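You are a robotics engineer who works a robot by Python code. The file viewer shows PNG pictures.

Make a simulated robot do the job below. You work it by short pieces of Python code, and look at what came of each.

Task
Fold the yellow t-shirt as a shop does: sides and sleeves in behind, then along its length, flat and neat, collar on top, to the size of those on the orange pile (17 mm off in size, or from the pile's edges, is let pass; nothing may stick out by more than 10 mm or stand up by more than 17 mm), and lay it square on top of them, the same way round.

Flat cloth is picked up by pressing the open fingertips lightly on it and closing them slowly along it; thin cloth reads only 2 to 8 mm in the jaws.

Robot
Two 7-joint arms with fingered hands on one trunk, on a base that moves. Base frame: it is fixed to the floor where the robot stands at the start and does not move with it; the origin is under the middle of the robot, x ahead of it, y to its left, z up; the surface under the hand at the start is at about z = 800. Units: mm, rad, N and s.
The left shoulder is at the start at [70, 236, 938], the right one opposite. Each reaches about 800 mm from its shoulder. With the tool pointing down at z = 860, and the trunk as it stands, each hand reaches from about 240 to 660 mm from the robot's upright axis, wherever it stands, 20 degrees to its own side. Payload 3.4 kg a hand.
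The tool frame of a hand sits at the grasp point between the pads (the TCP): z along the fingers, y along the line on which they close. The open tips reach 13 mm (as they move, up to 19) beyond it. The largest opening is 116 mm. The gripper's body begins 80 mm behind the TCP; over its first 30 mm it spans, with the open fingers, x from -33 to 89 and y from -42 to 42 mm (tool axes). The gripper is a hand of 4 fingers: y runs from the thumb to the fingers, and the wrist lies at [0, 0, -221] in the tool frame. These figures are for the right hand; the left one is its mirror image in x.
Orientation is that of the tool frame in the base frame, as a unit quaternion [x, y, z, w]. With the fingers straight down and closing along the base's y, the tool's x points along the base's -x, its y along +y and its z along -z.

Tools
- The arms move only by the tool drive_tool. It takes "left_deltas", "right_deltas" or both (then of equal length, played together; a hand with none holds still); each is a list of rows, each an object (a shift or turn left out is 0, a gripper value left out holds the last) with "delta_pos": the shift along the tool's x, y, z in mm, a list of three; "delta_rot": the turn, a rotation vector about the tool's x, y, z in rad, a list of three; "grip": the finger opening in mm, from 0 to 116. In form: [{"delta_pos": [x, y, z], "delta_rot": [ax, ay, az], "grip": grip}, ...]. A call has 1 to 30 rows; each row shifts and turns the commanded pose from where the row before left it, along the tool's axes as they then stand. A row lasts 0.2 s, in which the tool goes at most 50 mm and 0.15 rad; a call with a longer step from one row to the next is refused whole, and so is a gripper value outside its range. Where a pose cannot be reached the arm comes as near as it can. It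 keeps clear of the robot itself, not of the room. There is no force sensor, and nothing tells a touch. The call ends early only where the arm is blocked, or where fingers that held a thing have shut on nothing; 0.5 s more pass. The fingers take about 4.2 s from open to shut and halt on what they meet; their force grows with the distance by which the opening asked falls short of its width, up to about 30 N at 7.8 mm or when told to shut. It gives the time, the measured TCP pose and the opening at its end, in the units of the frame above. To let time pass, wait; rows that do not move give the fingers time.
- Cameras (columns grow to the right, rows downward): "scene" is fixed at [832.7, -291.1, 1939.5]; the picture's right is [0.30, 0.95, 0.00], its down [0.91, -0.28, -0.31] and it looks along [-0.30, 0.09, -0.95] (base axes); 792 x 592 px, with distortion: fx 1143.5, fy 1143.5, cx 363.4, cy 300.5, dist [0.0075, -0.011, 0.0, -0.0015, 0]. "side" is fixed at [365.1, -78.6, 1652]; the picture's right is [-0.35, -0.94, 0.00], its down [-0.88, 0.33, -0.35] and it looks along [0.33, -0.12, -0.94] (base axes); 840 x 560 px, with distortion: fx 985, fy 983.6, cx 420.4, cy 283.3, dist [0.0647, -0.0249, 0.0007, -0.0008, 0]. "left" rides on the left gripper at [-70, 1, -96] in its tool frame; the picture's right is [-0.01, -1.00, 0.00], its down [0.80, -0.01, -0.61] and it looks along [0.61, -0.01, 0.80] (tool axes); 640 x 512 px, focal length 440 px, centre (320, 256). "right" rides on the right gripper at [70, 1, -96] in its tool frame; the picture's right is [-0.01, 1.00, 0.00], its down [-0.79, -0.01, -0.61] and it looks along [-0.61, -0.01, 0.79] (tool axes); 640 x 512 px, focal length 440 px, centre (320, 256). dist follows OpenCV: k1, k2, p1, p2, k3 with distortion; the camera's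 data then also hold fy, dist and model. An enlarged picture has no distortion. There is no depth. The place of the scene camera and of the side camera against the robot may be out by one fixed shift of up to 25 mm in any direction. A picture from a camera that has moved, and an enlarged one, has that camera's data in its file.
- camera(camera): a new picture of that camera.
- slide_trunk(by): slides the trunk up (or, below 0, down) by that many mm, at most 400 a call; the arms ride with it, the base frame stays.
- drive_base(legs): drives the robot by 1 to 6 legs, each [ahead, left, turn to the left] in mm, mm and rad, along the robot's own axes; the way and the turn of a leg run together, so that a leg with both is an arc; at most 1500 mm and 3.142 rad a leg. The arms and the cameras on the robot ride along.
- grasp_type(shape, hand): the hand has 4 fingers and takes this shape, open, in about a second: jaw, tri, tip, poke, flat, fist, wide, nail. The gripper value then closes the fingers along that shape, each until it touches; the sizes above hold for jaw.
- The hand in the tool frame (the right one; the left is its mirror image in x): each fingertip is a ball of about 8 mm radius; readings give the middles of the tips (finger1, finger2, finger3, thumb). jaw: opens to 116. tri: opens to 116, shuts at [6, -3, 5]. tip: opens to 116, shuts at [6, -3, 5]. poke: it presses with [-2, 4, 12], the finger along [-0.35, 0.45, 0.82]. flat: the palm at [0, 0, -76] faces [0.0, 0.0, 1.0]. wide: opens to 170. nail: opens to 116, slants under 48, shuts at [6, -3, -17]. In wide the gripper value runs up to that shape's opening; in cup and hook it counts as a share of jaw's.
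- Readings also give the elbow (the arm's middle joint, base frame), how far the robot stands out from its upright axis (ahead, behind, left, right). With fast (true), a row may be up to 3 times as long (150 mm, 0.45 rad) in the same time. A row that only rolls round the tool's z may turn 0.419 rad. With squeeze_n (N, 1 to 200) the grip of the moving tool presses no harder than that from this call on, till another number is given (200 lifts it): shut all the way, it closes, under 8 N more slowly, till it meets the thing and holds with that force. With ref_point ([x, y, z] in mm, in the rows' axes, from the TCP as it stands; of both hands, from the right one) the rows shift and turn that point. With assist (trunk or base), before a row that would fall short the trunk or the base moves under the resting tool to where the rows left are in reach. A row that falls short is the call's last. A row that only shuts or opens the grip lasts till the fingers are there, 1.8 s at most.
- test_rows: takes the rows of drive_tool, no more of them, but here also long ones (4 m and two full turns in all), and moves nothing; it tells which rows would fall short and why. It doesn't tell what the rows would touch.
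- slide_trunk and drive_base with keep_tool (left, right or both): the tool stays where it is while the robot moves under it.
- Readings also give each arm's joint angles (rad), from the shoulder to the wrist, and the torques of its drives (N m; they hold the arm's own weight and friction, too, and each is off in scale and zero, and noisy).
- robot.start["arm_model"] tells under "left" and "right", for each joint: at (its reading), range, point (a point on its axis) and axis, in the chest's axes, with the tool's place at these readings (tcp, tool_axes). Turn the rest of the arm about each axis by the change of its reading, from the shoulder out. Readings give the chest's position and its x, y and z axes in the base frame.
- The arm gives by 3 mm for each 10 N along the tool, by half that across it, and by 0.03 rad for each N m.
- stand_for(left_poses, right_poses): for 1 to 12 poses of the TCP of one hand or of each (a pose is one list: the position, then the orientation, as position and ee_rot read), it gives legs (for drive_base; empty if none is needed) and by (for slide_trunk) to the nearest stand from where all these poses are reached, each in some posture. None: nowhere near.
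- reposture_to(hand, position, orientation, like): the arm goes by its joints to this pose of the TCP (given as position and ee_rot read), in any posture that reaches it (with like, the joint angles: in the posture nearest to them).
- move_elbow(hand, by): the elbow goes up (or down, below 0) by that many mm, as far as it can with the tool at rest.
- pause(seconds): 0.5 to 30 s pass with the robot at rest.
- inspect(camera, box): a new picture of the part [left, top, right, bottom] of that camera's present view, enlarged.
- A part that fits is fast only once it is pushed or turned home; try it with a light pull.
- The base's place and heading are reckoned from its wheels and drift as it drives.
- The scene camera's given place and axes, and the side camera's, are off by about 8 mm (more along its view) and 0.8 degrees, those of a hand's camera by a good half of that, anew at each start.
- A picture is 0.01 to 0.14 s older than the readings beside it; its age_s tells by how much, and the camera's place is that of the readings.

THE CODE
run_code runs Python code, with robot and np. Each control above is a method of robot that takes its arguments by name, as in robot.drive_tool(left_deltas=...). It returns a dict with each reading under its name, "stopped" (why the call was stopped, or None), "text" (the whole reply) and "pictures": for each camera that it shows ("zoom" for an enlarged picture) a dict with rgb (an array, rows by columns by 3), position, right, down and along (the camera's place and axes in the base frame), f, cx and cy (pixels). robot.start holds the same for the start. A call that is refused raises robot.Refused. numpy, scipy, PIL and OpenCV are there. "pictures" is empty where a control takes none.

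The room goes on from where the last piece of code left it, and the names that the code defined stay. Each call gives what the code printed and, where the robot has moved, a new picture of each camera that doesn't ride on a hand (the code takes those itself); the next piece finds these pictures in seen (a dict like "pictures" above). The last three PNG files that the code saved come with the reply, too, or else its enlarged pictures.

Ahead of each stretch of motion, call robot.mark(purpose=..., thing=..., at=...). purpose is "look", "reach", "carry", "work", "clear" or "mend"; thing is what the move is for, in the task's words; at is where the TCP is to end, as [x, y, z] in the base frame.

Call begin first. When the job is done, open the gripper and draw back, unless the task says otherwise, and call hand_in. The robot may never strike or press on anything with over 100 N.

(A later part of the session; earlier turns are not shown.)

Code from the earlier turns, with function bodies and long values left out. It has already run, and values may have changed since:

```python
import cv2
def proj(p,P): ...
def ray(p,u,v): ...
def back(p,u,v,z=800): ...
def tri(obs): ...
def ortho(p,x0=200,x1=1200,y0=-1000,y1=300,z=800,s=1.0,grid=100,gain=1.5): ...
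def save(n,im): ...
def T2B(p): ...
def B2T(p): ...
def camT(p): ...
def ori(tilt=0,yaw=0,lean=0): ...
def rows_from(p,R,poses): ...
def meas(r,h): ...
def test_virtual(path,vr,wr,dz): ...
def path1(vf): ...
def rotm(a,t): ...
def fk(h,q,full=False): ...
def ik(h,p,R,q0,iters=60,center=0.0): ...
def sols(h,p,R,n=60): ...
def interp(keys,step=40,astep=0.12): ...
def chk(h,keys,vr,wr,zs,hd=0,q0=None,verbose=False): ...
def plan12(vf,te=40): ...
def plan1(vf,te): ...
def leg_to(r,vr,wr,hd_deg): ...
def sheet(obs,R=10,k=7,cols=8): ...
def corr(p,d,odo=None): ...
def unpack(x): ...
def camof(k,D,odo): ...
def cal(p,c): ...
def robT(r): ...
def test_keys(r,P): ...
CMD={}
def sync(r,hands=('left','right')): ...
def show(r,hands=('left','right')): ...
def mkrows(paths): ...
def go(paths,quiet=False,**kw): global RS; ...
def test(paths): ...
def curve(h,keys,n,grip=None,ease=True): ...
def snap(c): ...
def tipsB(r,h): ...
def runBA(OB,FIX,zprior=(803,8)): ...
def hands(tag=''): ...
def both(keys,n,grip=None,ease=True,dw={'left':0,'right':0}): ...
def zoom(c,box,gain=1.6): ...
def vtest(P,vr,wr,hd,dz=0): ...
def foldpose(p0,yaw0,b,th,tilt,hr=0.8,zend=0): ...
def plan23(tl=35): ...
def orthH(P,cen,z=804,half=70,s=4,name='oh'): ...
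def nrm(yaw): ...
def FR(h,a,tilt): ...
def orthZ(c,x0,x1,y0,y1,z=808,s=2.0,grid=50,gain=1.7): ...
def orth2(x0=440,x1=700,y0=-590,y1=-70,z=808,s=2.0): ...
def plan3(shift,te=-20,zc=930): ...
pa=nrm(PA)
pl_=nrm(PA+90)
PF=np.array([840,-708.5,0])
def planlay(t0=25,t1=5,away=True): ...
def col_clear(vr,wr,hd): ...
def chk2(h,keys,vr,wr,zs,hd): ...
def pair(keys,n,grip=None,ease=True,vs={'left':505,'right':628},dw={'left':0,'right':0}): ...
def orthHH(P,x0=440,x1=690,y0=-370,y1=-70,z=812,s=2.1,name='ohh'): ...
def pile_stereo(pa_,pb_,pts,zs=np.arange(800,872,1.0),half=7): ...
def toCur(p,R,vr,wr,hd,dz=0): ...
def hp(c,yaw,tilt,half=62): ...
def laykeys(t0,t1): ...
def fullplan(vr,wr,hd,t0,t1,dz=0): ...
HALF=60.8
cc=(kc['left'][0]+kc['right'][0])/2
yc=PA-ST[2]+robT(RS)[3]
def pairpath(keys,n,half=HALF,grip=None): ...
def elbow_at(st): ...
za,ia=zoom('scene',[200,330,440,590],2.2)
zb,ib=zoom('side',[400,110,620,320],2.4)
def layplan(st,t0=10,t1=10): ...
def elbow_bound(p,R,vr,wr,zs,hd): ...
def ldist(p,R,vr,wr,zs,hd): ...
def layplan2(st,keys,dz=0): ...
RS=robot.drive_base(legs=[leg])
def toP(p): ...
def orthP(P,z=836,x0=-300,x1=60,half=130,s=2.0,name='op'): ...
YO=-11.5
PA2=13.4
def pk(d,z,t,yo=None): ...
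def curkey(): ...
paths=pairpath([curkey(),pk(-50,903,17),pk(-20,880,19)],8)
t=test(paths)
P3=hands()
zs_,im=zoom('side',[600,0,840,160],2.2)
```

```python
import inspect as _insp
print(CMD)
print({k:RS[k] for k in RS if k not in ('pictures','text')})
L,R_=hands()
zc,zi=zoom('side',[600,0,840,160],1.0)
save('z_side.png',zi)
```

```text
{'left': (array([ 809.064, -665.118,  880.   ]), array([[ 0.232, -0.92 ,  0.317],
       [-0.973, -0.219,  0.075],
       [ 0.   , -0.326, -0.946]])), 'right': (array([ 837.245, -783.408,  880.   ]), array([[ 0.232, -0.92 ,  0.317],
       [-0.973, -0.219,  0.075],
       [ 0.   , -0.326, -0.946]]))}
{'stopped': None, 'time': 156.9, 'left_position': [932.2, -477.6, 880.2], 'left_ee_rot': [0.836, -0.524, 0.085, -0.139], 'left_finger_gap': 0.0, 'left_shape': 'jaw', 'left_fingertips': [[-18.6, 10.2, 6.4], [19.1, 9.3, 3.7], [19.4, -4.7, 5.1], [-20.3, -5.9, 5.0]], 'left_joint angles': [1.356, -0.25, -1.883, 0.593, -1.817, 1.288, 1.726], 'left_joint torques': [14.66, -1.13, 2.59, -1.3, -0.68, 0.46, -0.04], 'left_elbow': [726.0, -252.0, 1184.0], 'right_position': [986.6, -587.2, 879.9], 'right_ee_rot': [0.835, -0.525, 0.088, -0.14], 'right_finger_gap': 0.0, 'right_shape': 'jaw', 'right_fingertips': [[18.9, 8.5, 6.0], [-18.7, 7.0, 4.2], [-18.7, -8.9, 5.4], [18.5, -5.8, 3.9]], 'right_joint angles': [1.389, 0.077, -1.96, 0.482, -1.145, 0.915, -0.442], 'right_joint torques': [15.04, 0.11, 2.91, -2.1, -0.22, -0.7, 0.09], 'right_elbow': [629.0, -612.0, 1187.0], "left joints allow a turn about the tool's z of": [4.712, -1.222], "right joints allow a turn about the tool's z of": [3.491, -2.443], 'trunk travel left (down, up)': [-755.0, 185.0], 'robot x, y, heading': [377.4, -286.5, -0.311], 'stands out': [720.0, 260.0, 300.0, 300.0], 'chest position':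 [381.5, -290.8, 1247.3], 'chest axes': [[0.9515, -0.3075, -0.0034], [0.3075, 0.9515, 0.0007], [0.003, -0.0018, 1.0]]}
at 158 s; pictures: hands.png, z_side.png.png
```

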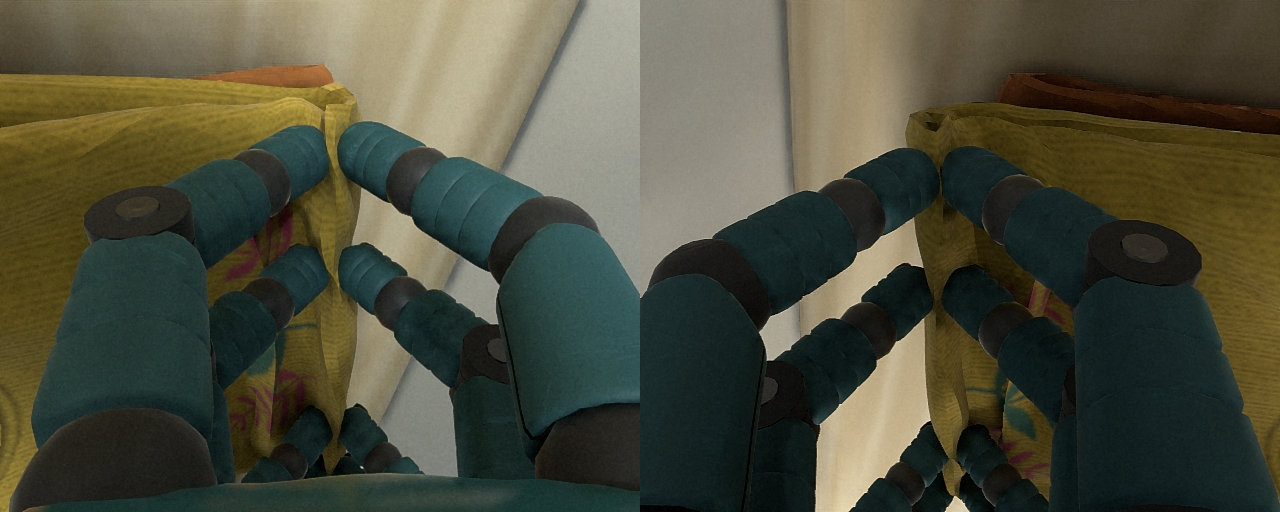

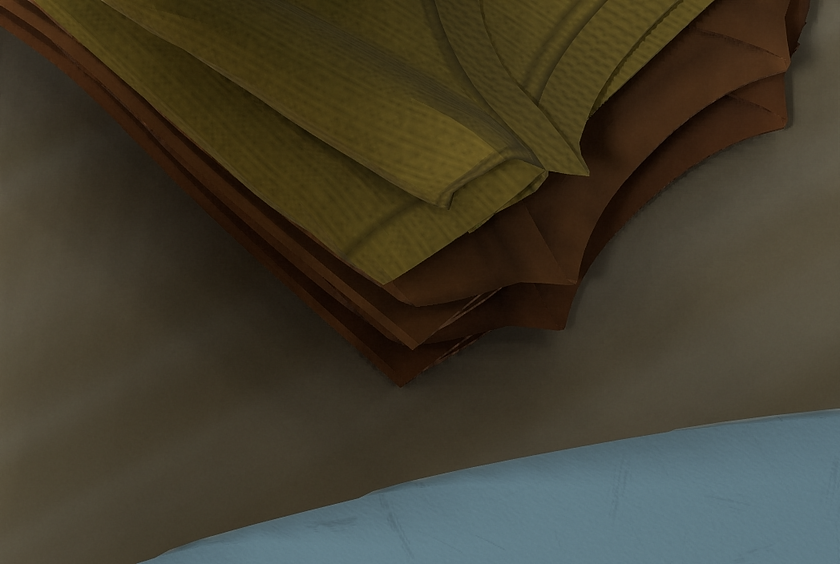

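```python
zP=toP(zc); print(zP['position'])
def bk(u,v,zs): return [np.round(back(zP,u,v,z)[:2],1).tolist() for z in zs]
print('orange top collar tip',bk(575,283,[825,830,835,840]))
print('orange top corner',bk(415,305,[825,830,835,840]))
print('orange mid corner',bk(413,349,[815,820,825]))
print('orange bottom corner',bk(401,386,[800,805,810]))
print('orange bottom collar',bk(565,329,[800,805,810,815]))
print('yellow collar tip',bk(588,176,[840,845,850,855,860]))
print('yellow hem corner',bk(384,285,[835,840,845,850]))
print('yellow shoulder',bk(448,208,[845,850,855,860]))
print('orange right collar', bk(787,68,[825,830,835,840]))
P={c:snap(c) for c in ('scene','side')}
save('sc',np.clip(P['scene']['rgb']*1.3,0,255).astype(np.uint8))
save('sd',np.clip(P['side']['rgb']*1.5,0,255).astype(np.uint8))
```

```text
[-349.546  648.47  1660.419]
orange top collar tip [[-216.4, 40.7], [-217.1, 44.4], [-217.9, 48.0], [-218.7, 51.7]]
orange top corner [[-189.1, 77.4], [-190.1, 80.8], [-191.0, 84.3], [-192.0, 87.7]]
orange mid corner [[-195.7, 82.1], [-196.6, 85.5], [-197.5, 88.8]]
orange bottom corner [[-198.1, 83.9], [-199.0, 87.2], [-199.8, 90.5]]
orange bottom collar [[-219.7, 36.6], [-220.4, 40.2], [-221.2, 43.7], [-221.9, 47.3]]
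yellow collar tip [[-200.2, 21.8], [-201.1, 25.7], [-202.1, 29.5], [-203.0, 33.3], [-203.9, 37.1]]
yellow hem corner [[-181.0, 85.2], [-182.0, 88.6], [-183.0, 92.1], [-184.1, 95.5]]
yellow shoulder [[-180.2, 60.7], [-181.2, 64.3], [-182.2, 67.9], [-183.3, 71.5]]
orange right collar [[-215.7, -58.1], [-216.5, -53.9], [-217.3, -49.7], [-218.1, -45.4]]
at 158 s; pictures: sc.png, sd.png
```

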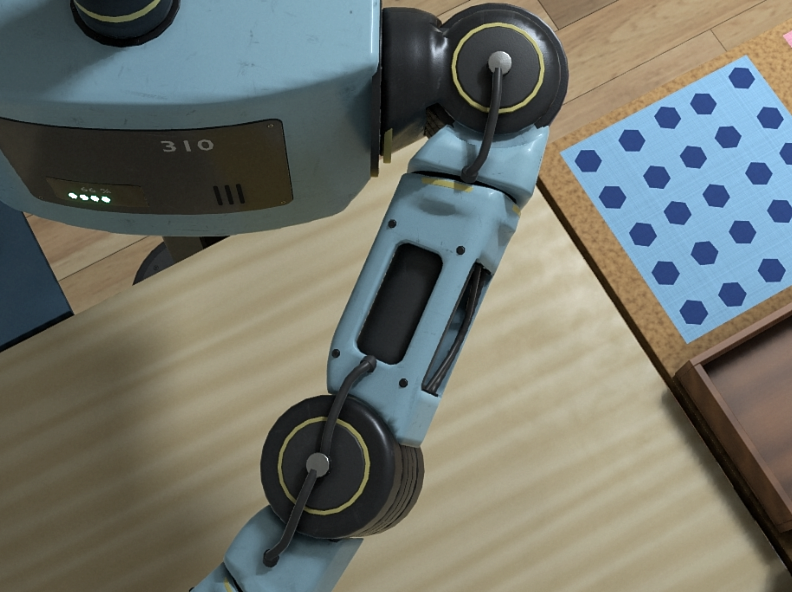

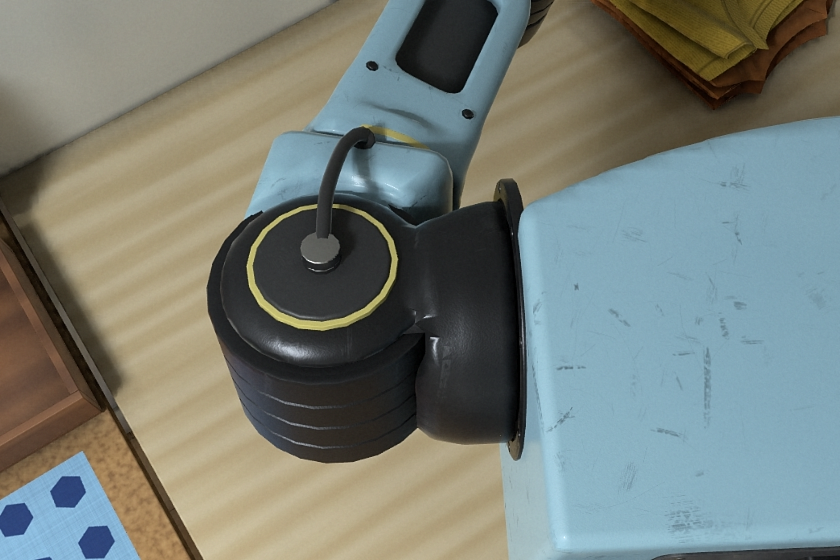

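```python
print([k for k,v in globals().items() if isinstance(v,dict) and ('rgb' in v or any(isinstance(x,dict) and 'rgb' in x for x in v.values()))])
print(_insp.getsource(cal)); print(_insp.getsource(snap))
zl,il=zoom('left',[0,40,400,360],1.6); zr,ir=zoom('right',[240,60,640,380],2.2)
zl2,il2=zoom('left',[130,200,430,500],1.8); zr2,ir2=zoom('right',[240,230,520,510],2.4)
save('zl',il); save('zr',ir); save('zz',np.hstack([il2,ir2[:il2.shape[0]]]) if il2.shape[0]==ir2.shape[0] else il2)
print(il.shape,il2.shape,ir2.shape)
```

```text
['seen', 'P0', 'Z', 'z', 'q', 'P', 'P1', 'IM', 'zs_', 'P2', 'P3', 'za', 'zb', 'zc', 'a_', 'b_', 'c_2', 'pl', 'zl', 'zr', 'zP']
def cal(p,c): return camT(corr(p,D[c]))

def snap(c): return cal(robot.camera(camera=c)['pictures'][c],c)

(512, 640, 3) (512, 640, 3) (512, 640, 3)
at 158 s; pictures: zl.png, zr.png, zz.png
```

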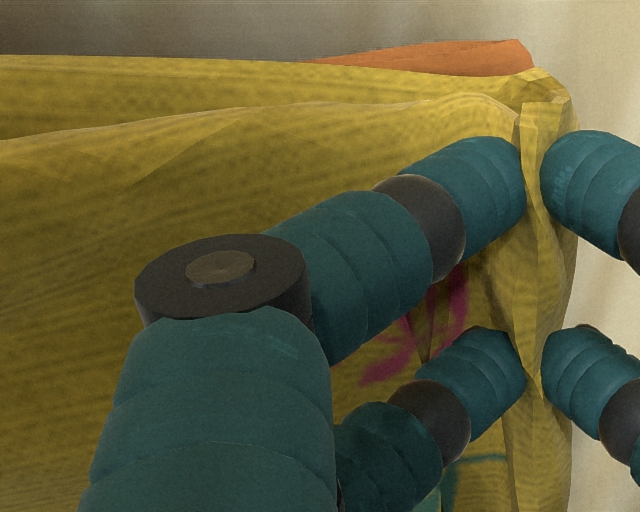

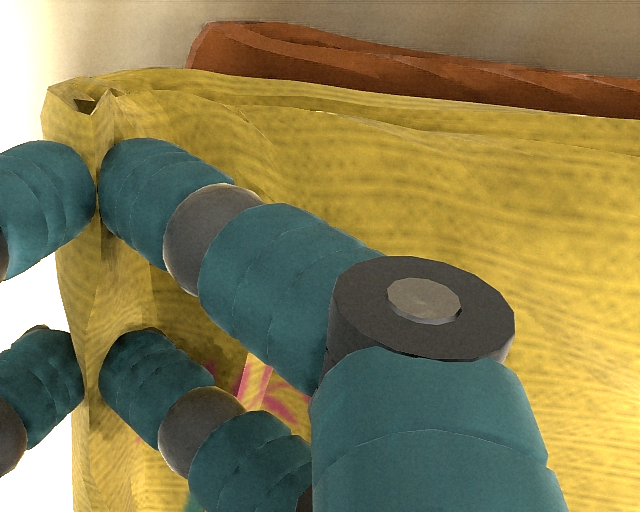

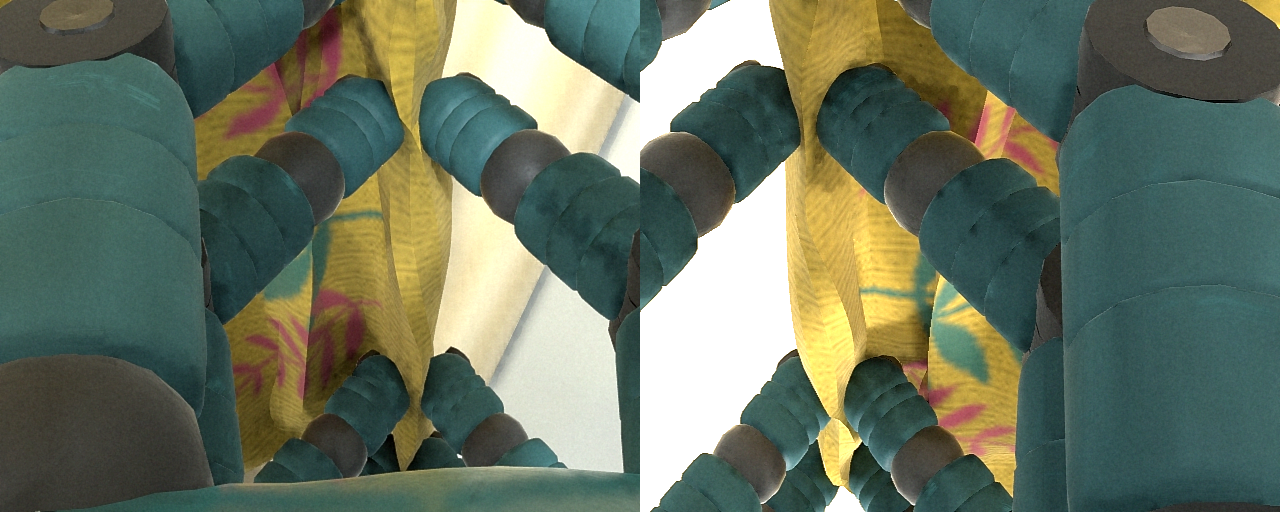

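```python
a,b=toP(zl2),toP(zr2)
for nm,(u1,v1,u2,v2) in dict(stem_end=(381,214,220,291),leaf_tip=(266,297,347,383),stem_mid=(331,217,277,297),mag=(246,340,342,407)).items():
    print(nm,tri([(a,u1,v1),(b,u2,v2)]))
for k in ['P0','Z','P1','P2','P3','IM']:
    v=globals()[k]; print(k,list(v.keys()))
S0=robot.start['pictures']
print(S0.keys())
c0=cal(S0['side'],'side'); c1=cal(S0['scene'],'scene')
save('st',np.hstack([ortho(c,x0=300,x1=950,y0=-400,y1=350,z=803,s=1.0,grid=50,gain=1.3) for c in (c0,c1)]))
```

```text
stem_end (array([-22.759,   1.185, 868.632]), [0.4303445968588022, 0.43034459685871])
leaf_tip (array([-51.014,   0.418, 881.089]), [0.8135933961980139, 0.8135933961980005])
stem_mid (array([-33.747,   1.516, 866.224]), [0.38647285397080094, 0.3864728539708635])
mag (array([-53.644,  -2.195, 887.352]), [1.7516772940803285, 1.7516772940803431])
P0 ['scene', 'right', 'left', 'side']
Z ['pile_r', 'pile_s', 'collar', 'blue_r', 'base_l', 'base_s', 'pile2', 'w1', 'w2']
P1 ['left', 'right']
P2 ['left', 'right']
P3 ['left', 'right']
IM ['side', 'scene', 'r0', 'l0', 'r1', 'l1', 'zs', 'zr0', 'zr1', 'l2', 'r2']
dict_keys(['scene', 'right', 'left', 'side'])
at 158 s; pictures: st.png
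```

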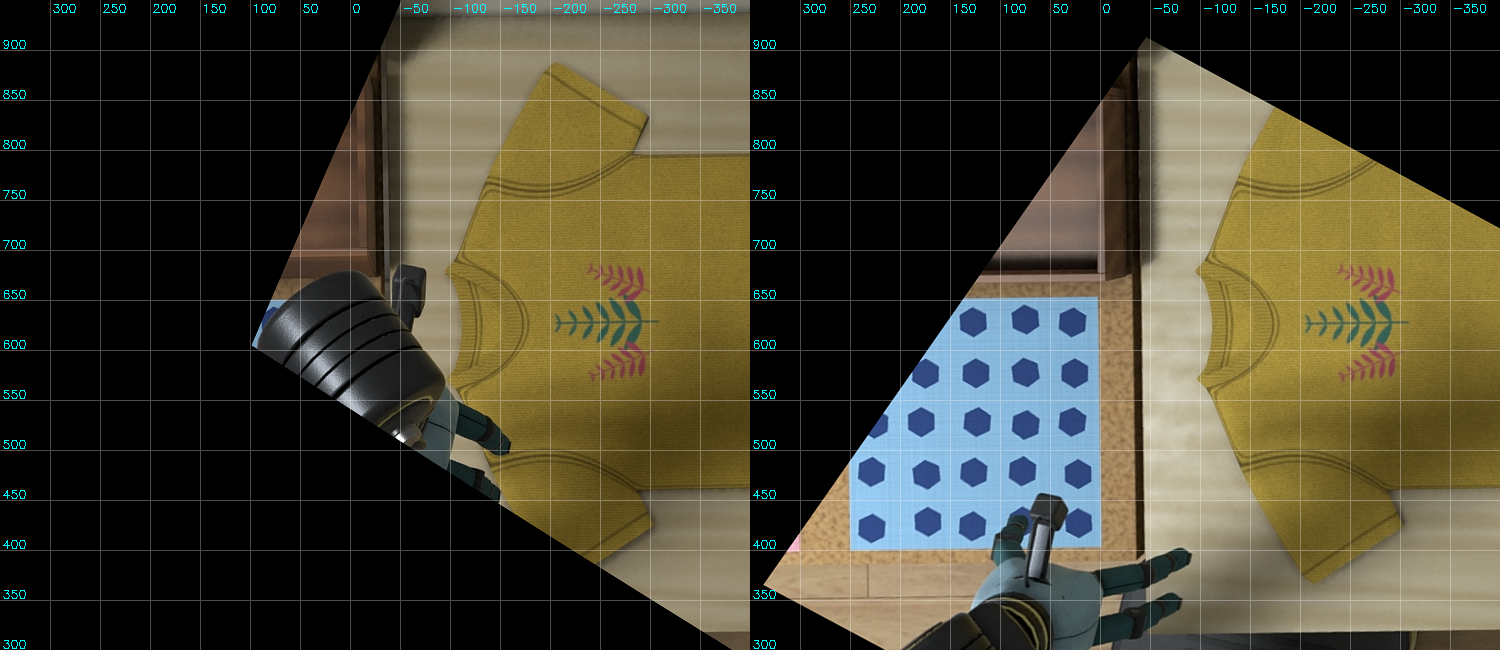

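```python
import linecache
ks=[k for k in linecache.cache if not k.startswith('/')]
save('st',ortho(c0,x0=420,x1=850,y0=-620,y1=-60,z=803,s=2.0,grid=20,gain=1.5))
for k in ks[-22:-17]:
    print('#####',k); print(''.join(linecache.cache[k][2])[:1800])
save('hang',np.hstack([cv2.resize(np.clip(x['rgb']*2.2,0,255).astype(np.uint8),(700,700)) for x in (za,zb)]))
```

```text
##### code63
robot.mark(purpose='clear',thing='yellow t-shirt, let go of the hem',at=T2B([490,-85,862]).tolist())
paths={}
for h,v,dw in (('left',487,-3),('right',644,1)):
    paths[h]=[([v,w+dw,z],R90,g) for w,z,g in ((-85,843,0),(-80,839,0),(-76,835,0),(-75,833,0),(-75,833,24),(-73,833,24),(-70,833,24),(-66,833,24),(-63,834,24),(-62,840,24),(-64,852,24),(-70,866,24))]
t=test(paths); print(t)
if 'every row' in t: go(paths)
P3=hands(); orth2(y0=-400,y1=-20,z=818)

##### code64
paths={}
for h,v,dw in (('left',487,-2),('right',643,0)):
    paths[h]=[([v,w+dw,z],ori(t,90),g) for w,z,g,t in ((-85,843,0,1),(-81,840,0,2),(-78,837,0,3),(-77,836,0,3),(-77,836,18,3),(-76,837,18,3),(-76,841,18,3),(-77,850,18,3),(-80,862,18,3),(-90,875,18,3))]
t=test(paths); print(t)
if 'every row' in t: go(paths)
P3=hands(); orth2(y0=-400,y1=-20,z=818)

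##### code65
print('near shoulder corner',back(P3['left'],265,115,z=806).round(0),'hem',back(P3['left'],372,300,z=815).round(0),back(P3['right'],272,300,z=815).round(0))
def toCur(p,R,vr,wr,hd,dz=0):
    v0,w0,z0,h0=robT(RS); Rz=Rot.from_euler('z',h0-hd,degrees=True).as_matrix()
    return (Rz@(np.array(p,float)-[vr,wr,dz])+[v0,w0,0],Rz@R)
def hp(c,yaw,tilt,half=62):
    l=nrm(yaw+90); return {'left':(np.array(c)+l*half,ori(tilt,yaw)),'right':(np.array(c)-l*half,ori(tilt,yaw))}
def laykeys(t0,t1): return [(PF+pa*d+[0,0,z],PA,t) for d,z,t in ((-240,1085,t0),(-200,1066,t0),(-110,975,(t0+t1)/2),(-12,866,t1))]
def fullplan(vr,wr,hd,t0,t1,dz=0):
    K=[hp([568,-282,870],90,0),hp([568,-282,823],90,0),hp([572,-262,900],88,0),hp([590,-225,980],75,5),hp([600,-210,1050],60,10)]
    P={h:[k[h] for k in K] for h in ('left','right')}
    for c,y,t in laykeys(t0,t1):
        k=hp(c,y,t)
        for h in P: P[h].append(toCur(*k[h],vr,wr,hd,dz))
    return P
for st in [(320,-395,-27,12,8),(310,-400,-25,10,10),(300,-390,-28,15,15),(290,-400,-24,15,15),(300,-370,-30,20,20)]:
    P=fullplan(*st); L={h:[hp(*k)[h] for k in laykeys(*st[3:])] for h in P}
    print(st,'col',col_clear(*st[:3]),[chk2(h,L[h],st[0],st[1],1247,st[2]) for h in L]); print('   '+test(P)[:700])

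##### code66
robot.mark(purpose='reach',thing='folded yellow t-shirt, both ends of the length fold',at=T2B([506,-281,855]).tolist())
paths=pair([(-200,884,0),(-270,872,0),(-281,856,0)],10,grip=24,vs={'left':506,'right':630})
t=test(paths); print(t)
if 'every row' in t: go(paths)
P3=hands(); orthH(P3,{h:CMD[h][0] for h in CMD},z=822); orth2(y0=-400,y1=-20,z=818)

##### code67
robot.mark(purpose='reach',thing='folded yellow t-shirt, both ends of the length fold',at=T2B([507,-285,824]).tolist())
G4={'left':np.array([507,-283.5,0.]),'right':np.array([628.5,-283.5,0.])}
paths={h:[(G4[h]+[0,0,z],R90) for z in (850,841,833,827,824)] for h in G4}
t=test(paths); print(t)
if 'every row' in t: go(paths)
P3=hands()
at 158 s; pictures: st.png, hang.png
```

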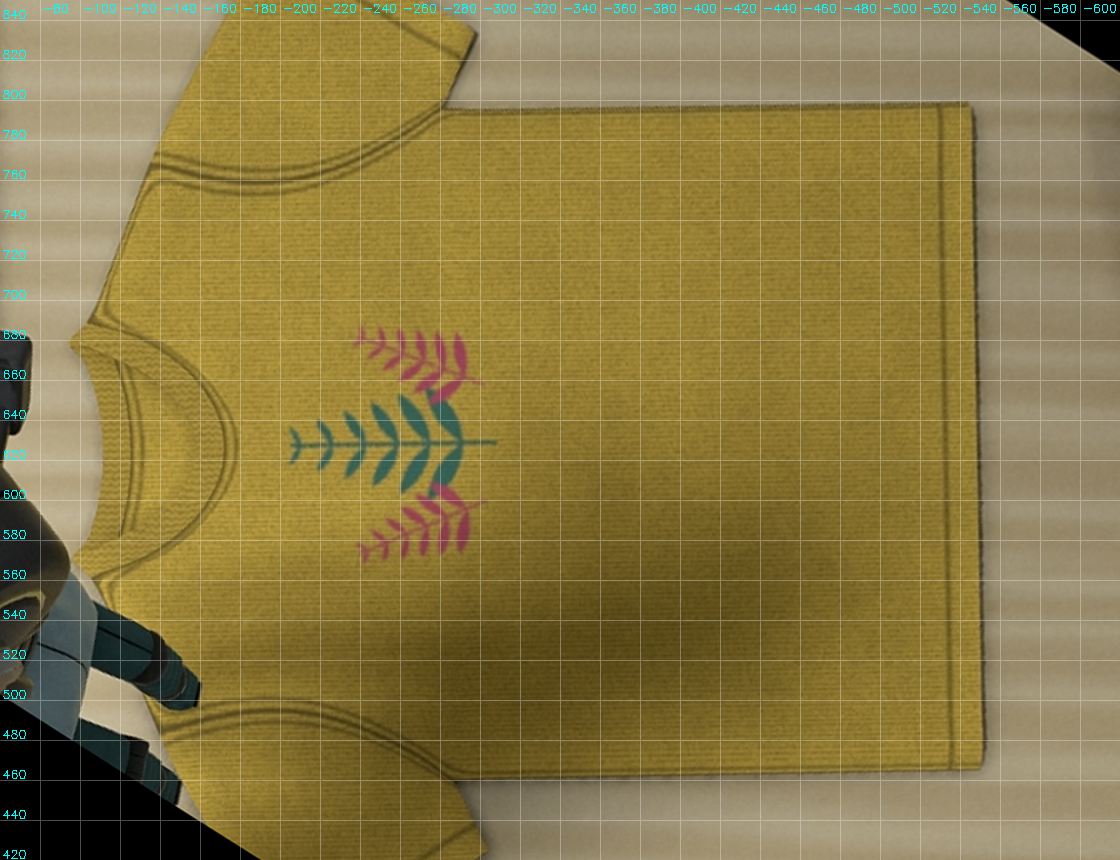

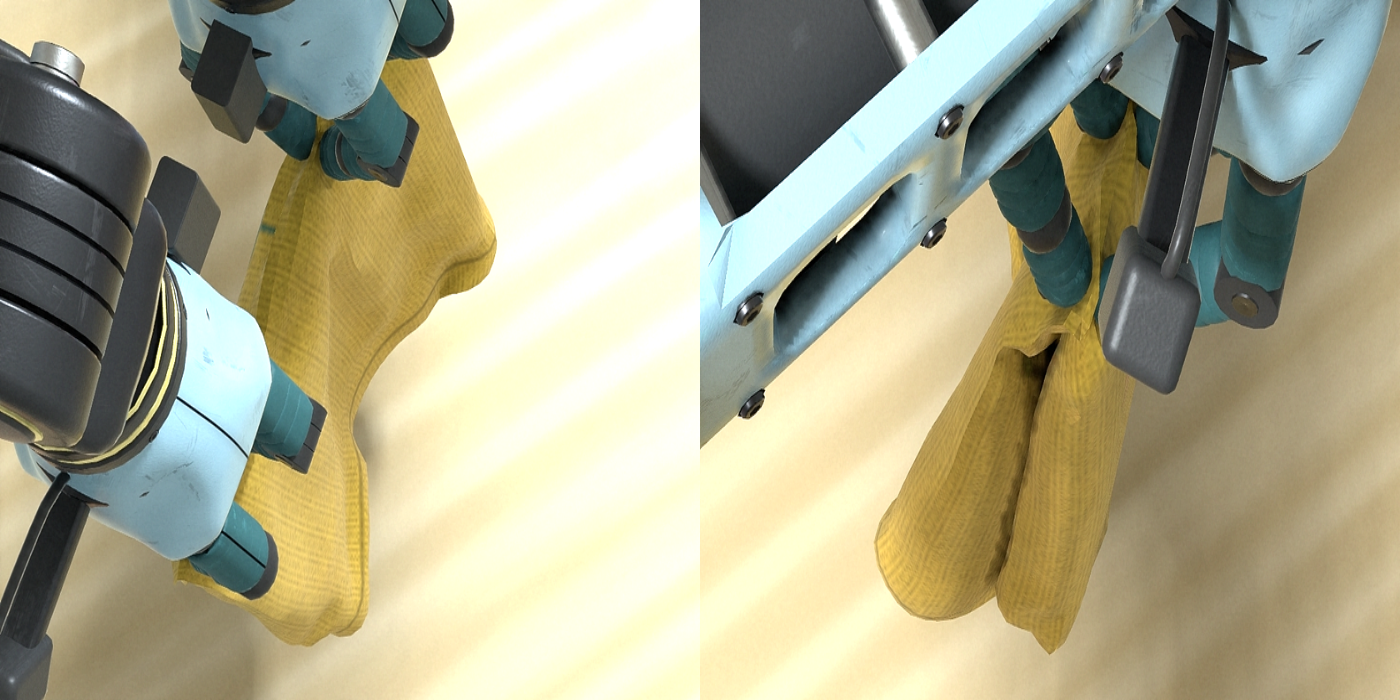

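```python
print(za['rgb'].shape,zb['rgb'].shape,cc,yc)
sa=za['rgb'].shape; sb=zb['rgb'].shape
def A(u,v): return (za,u*sa[1]/700,v*sa[0]/700)
def B(u,v): return (zb,(u-700)*sb[1]/700,v*sb[0]/700)
f=nrm(yc); l=nrm(yc+90)
for nm,ua,ub in (('hem corner',(357,632),(1052,652)),('shoulder',(305,645),(945,617))):
    p,e=tri([A(*ua),B(*ub)]); d=p-cc; print(nm,round(d@f),round(d@l),round(d[2]),np.round(e,1))
K=[curkey(),pk(-70,940,16),pk(-135,1010,11),pk(-195,1072,6),pk(-240,1090,3),pk(-280,1084,1)]
paths=pairpath(K,16); print(test(paths))
v0,w0,_,h0=robT(RS)
for k in K+[pk(-262,1072,7)]: print(np.round(elbow_bound(*hp(*k,HALF)['right'],v0,w0,1247,h0)))
print(B2T(RS['right_elbow']))
print([ (j['range']) for j in robot.start['arm_model']['left']['joints']] if 'joints' in robot.start['arm_model']['left'] else robot.start['arm_model']['left'].keys())
```

```text
(588, 792, 3) (564, 840, 3) [ 599.815 -417.082 1097.   ] 38.27588837482578
hem corner 14 -46 -561 [16.6 16.6]
shoulder 31 -51 -554 [27.7 27.7]
every row is in reach
[-702.  579.]
[-800.  534.]
[-839.  489.]
[-856.  460.]
[-865.  439.]
[-871.  417.]
[-871.  412.]
[ 484.187 -731.948 1187.   ]
dict_keys(['at', 'range', 'point', 'axis', 'slides', 'tcp', 'tool_axes'])
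at 158 s; pictures: scene, side
```

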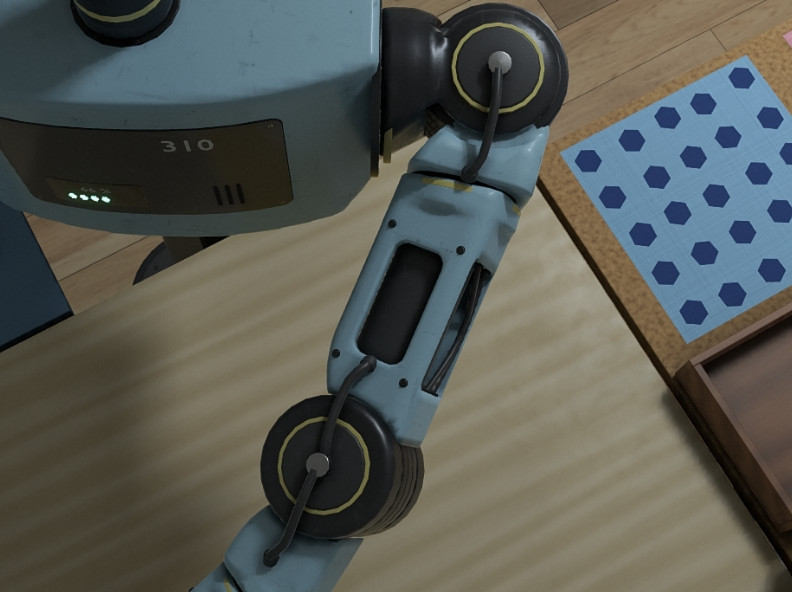

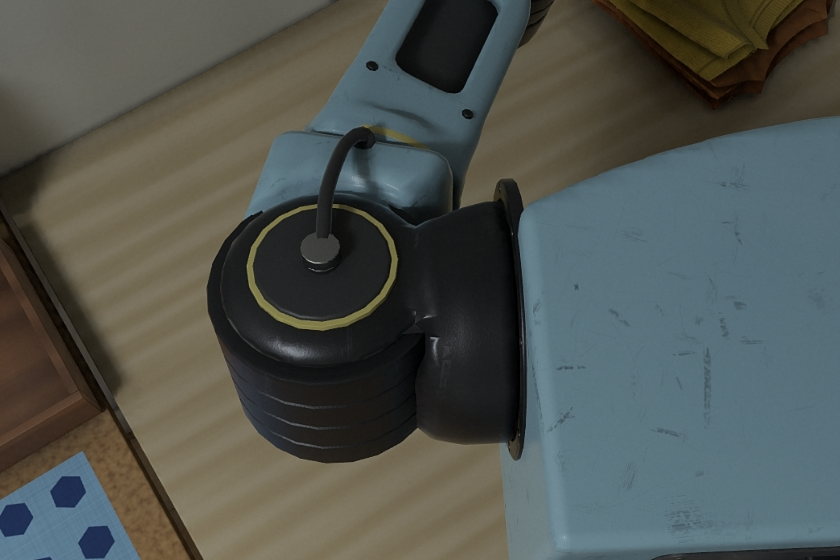

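```python
robot.mark(purpose='mend',thing='folded yellow t-shirt landed 20 mm too far in: lift it and lay it again on the orange pile',at=T2B(hp(*pk(-20,876,19),HALF)['left'][0]).tolist())
paths=pairpath(K,18)
go(paths)
print(B2T(RS['right_elbow']),RS['left_finger_gap'],RS['right_finger_gap'])
P3=hands(); zh,im=zoom('side',[600,0,840,160],2.2); save('zb',im)
```

```text
left t 161.8 pos [ 555.4 -723.8 1084. ] err [-0.5  0.6  0. ] rot [ 0.003 -0.001  0.002] gap 0.0
    tips [[-18.3, 11.4, 5.4], [18.9, 9.2, 4.8], [19.4, -4.7, 5.1], [-20.3, -5.9, 5.0]] q [1.68, -0.4, -1.48, 0.99, -1.52, 1.68, 2.16] tq [11.57, 0.53, 5.48, -0.01, 0.09, 0.18, -0.07]
right t 161.8 pos [ 584.  -842.8 1083.5] err [-0.2 -0.1 -0.5] rot [-0.001 -0.008  0.003] gap 0.0
    tips [[19.2, 9.1, 5.9], [-18.7, 7.0, 4.2], [-19.1, -8.0, 5.0], [20.2, -6.6, 3.0]] q [2.2, 0.96, -2.18, 1.78, -1.25, 1.41, -0.08] tq [9.56, -3.93, 6.35, -2.14, -0.2, -0.11, 0.11]
[ 274.058 -860.126 1338.   ] 0.0 0.0
at 163 s; pictures: scene, side, hands.png, zb.png
```

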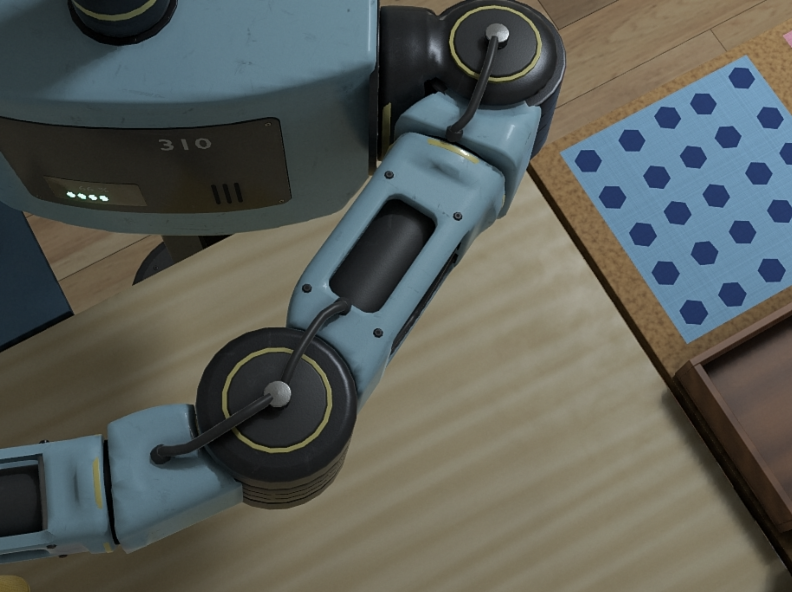

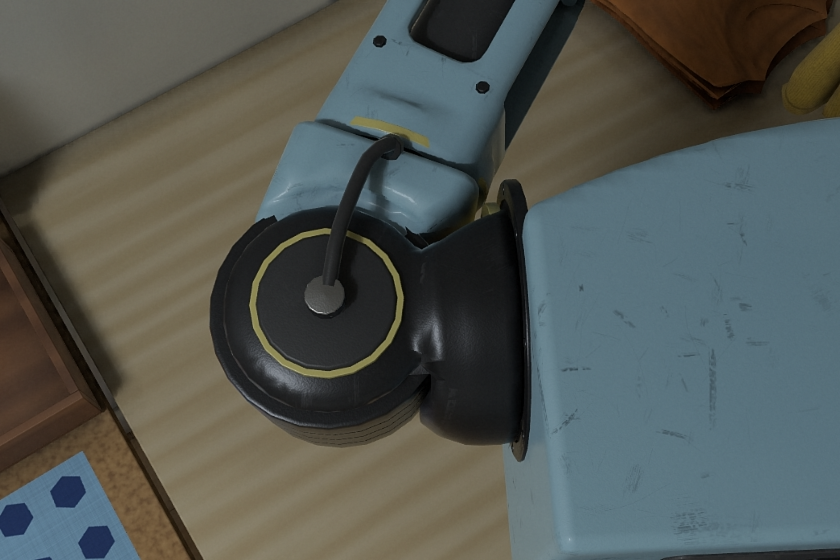

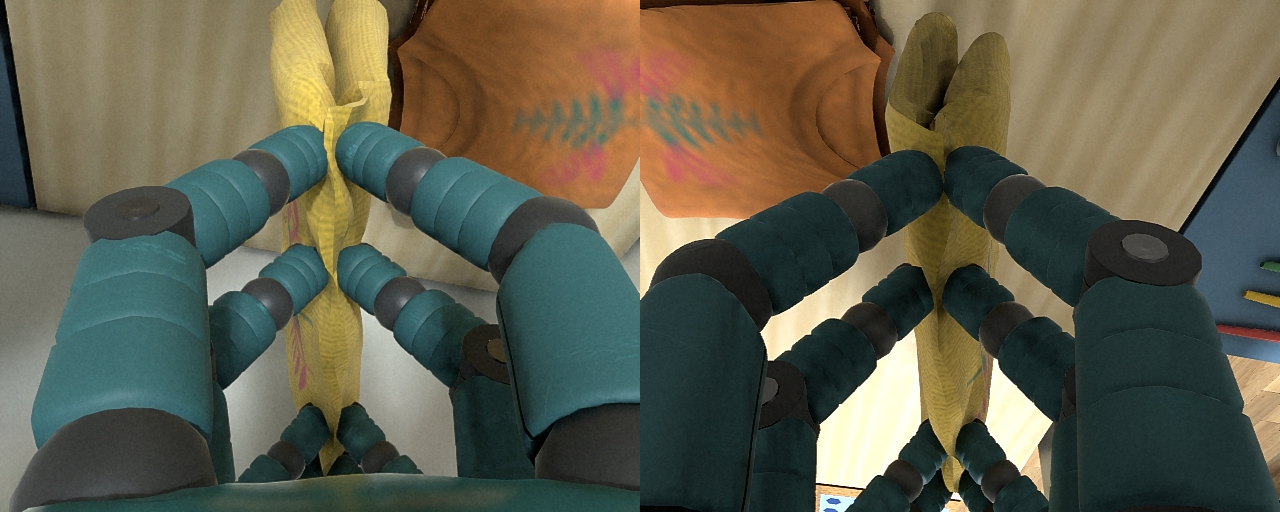

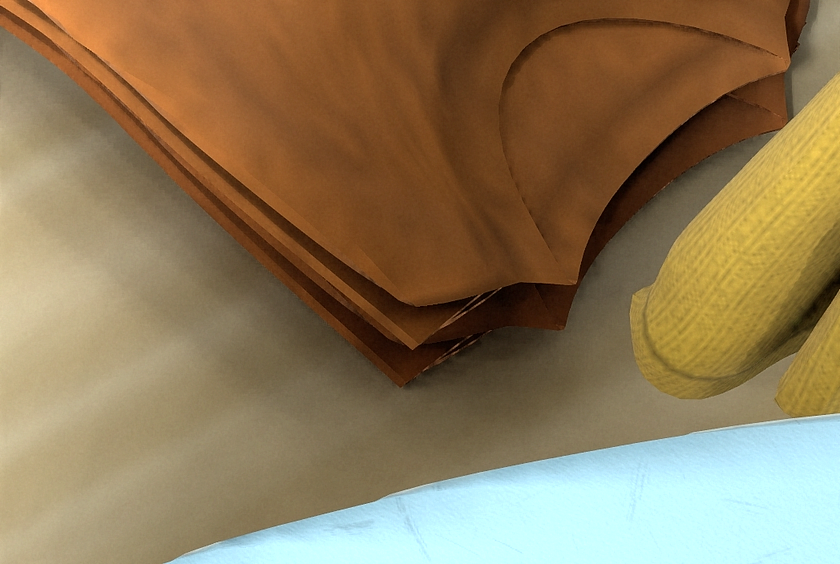

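```python
zq=toP(zh); Lp=toP(P3['left']); Rp=toP(P3['right'])
for z in (860,870,880,890):
    print(z,'side: hem outer',back(zq,632,300,z).round(0)[:2],back(zq,636,360,z).round(0)[:2],'hem tip',back(zq,690,398,z).round(0)[:2],
      '| left: ',back(Lp,388,30,z).round(0)[:2],back(Lp,360,0,z).round(0)[:2],back(Lp,290,0,z).round(0)[:2],'| right:',back(Rp,290,12,z).round(0)[:2],back(Rp,262,45,z).round(0)[:2],back(Rp,350,32,z).round(0)[:2])
zl3,il3=zoom('left',[240,0,440,160],1.7); zr3,ir3=zoom('right',[210,0,410,160],2.4)
save('zz',np.hstack([il3,ir3]))
print('orange collar tips, hand cams', tri([(Lp,397,47),(Rp,240,165)]))
orthP([P3['left'],P3['right']],z=833,x0=-320,x1=0,half=130,s=2.3)
```

```text
860 side: hem outer [-236.   60.] [-248.   74.] hem tip [-265.   73.] | left:  [-235.   60.] [-255.   77.] [-300.   77.] | right: [-263.  -91.] [-244.  -72.] [-302.  -80.]
870 side: hem outer [-237.   67.] [-249.   81.] hem tip [-266.   80.] | left:  [-236.   62.] [-256.   78.] [-299.   78.] | right: [-264.  -93.] [-245.  -74.] [-302.  -82.]
880 side: hem outer [-239.   74.] [-250.   88.] hem tip [-267.   87.] | left:  [-238.   63.] [-257.   80.] [-299.   79.] | right: [-265.  -95.] [-247.  -77.] [-301.  -84.]
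890 side: hem outer [-240.   82.] [-252.   95.] hem tip [-268.   95.] | left:  [-240.   65.] [-258.   81.] [-299.   81.] | right: [-266.  -96.] [-248.  -79.] [-301.  -86.]
orange collar tips, hand cams (array([-213.89 ,   39.37 ,  812.549]), [4.643074077997099, 4.643074077997092])
at 164 s; pictures: zz.png, op.png
```

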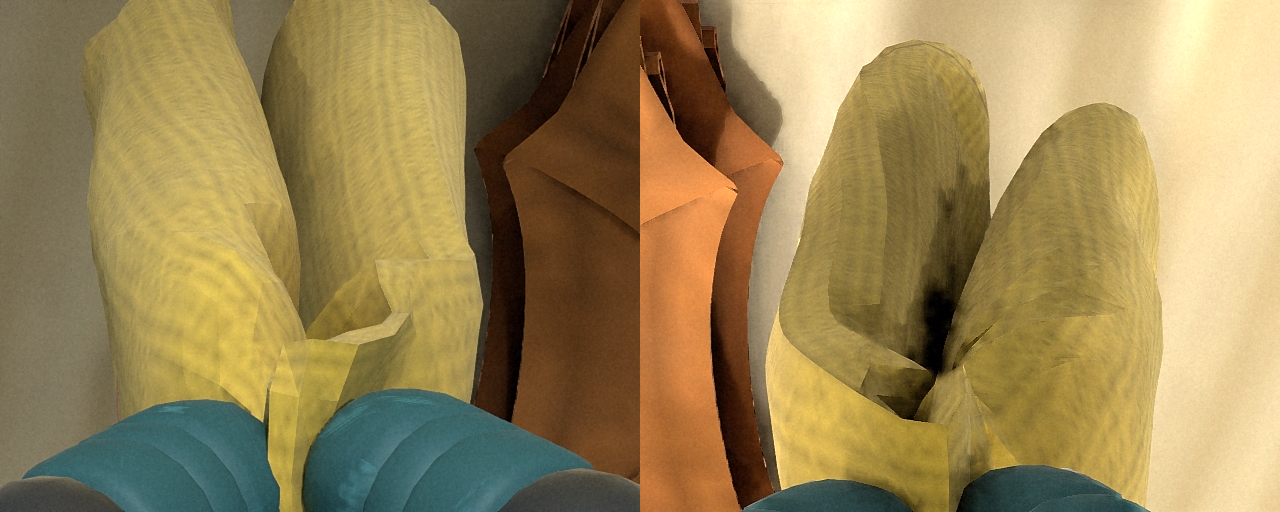

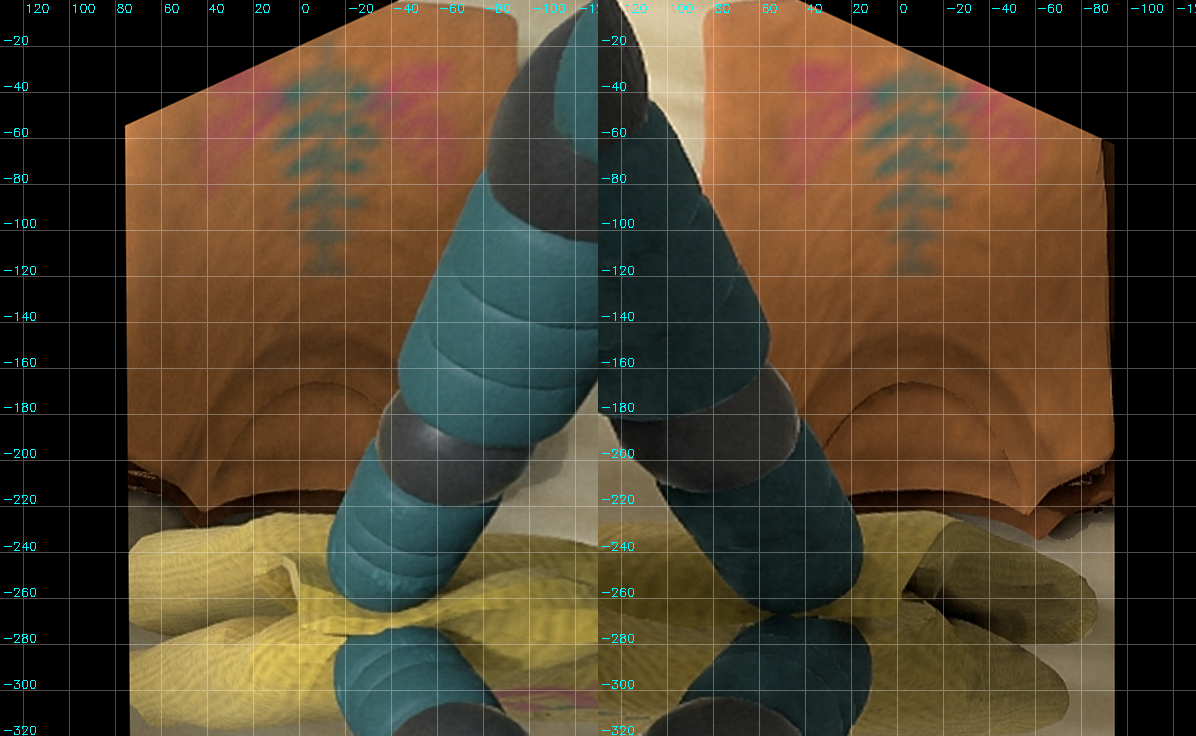

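```python
YO=-12
paths=pairpath([curkey(),pk(-269,1052,2),pk(-254,1034,4),pk(-216,1020,8),pk(-162,988,11)],13)
t=test(paths); print(t)
if 'every row' in t: go(paths)
print(B2T(RS['right_elbow']))
P3=hands(); zh,im=zoom('side',[600,0,840,160],2.2); save('zb',im)
```

```text
every row is in reach
left t 167.2 pos [ 670.3 -697.   987.9] err [-0.6  1.  -0.1] rot [0.002 0.    0.002] gap 0.0
    tips [[-18.9, 10.1, 6.7], [19.1, 10.5, 4.1], [19.4, -4.7, 5.1], [-20.3, -5.9, 5.0]] q [1.56, -0.24, -1.71, 1.03, -1.68, 1.54, 2.04] tq [13.97, -0.47, 5.3, -0.09, -0.15, 0.4, -0.04]
right t 167.2 pos [ 699.7 -816.2  987.8] err [ 0.6  0.1 -0.2] rot [ 0.001 -0.007 -0.001] gap 0.0
    tips [[19.2, 9.1, 5.9], [-18.7, 7.0, 4.2], [-19.1, -8.0, 5.0], [18.9, -4.7, 3.6]] q [1.86, 0.68, -2.12, 1.49, -1.3, 1.04, -0.06] tq [12.57, -0.52, 5.91, -1.66, -0.36, -0.42, 0.12]
[ 365.114 -846.204 1298.   ]
at 168 s; pictures: scene, side, hands.png, zb.png
```

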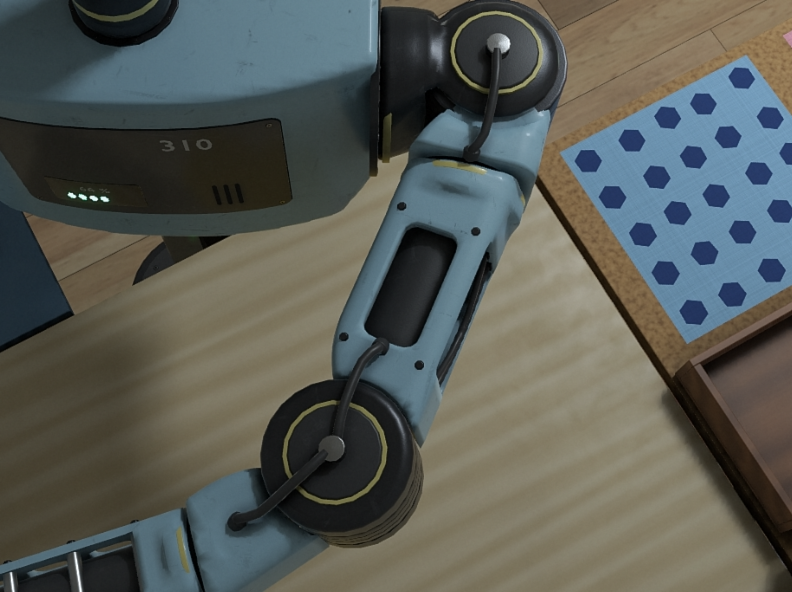

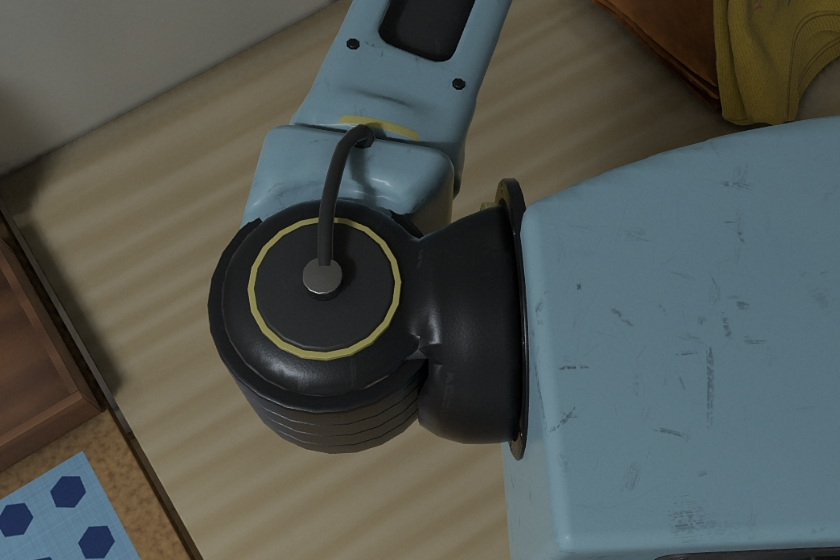

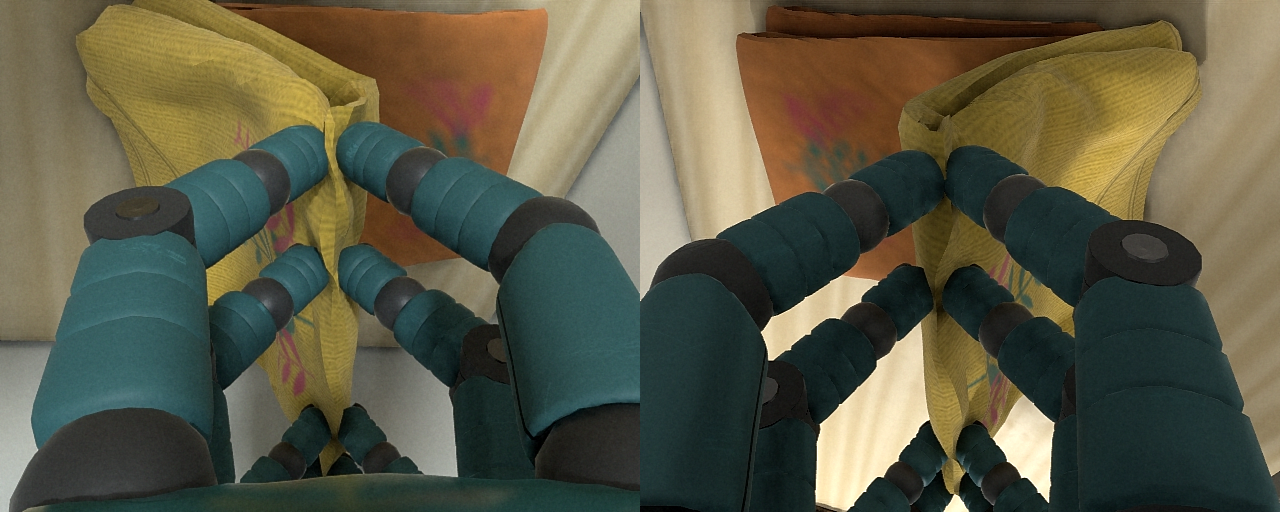

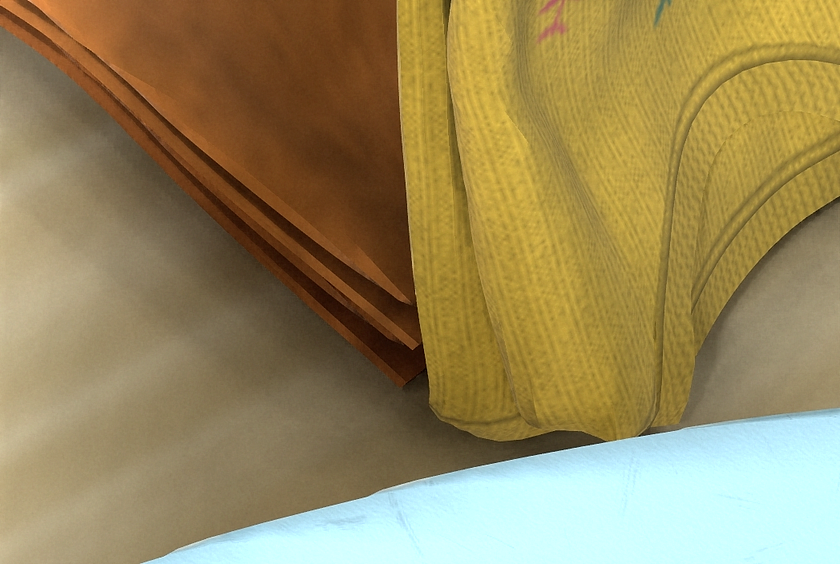

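```python
paths=pairpath([curkey(),pk(-110,962,14),pk(-62,922,17),pk(-32,890,19)],12)
t=test(paths); print(t)
if 'every row' in t: go(paths)
P3=hands(); zh,im=zoom('side',[600,0,840,160],2.2); save('zb',im)
```

```text
every row is in reach
left t 171.8 pos [ 797.9 -667.4  889.8] err [ 0.4  0.9 -0.2] rot [-0.004  0.007 -0.002] gap 0.0
    tips [[-18.9, 10.1, 6.7], [19.1, 10.5, 4.1], [19.4, -4.7, 5.1], [-20.3, -5.9, 5.0]] q [1.39, -0.22, -1.87, 0.7, -1.82, 1.31, 1.78] tq [15.2, -1.23, 3.16, -1.17, -0.5, 0.4, -0.02]
right t 171.8 pos [ 826.5 -786.6  890.4] err [0.8 0.  0.4] rot [-0.003 -0.001 -0.001] gap 0.0
    tips [[19.2, 9.1, 5.9], [-18.7, 7.0, 4.2], [-19.1, -8.0, 5.0], [18.9, -4.7, 3.6]] q [1.45, 0.2, -1.97, 0.71, -1.21, 0.88, -0.32] tq [15.07, 0.62, 3.88, -1.83, -0.23, -0.56, 0.1]
at 173 s; pictures: scene, side, hands.png, zb.png
```

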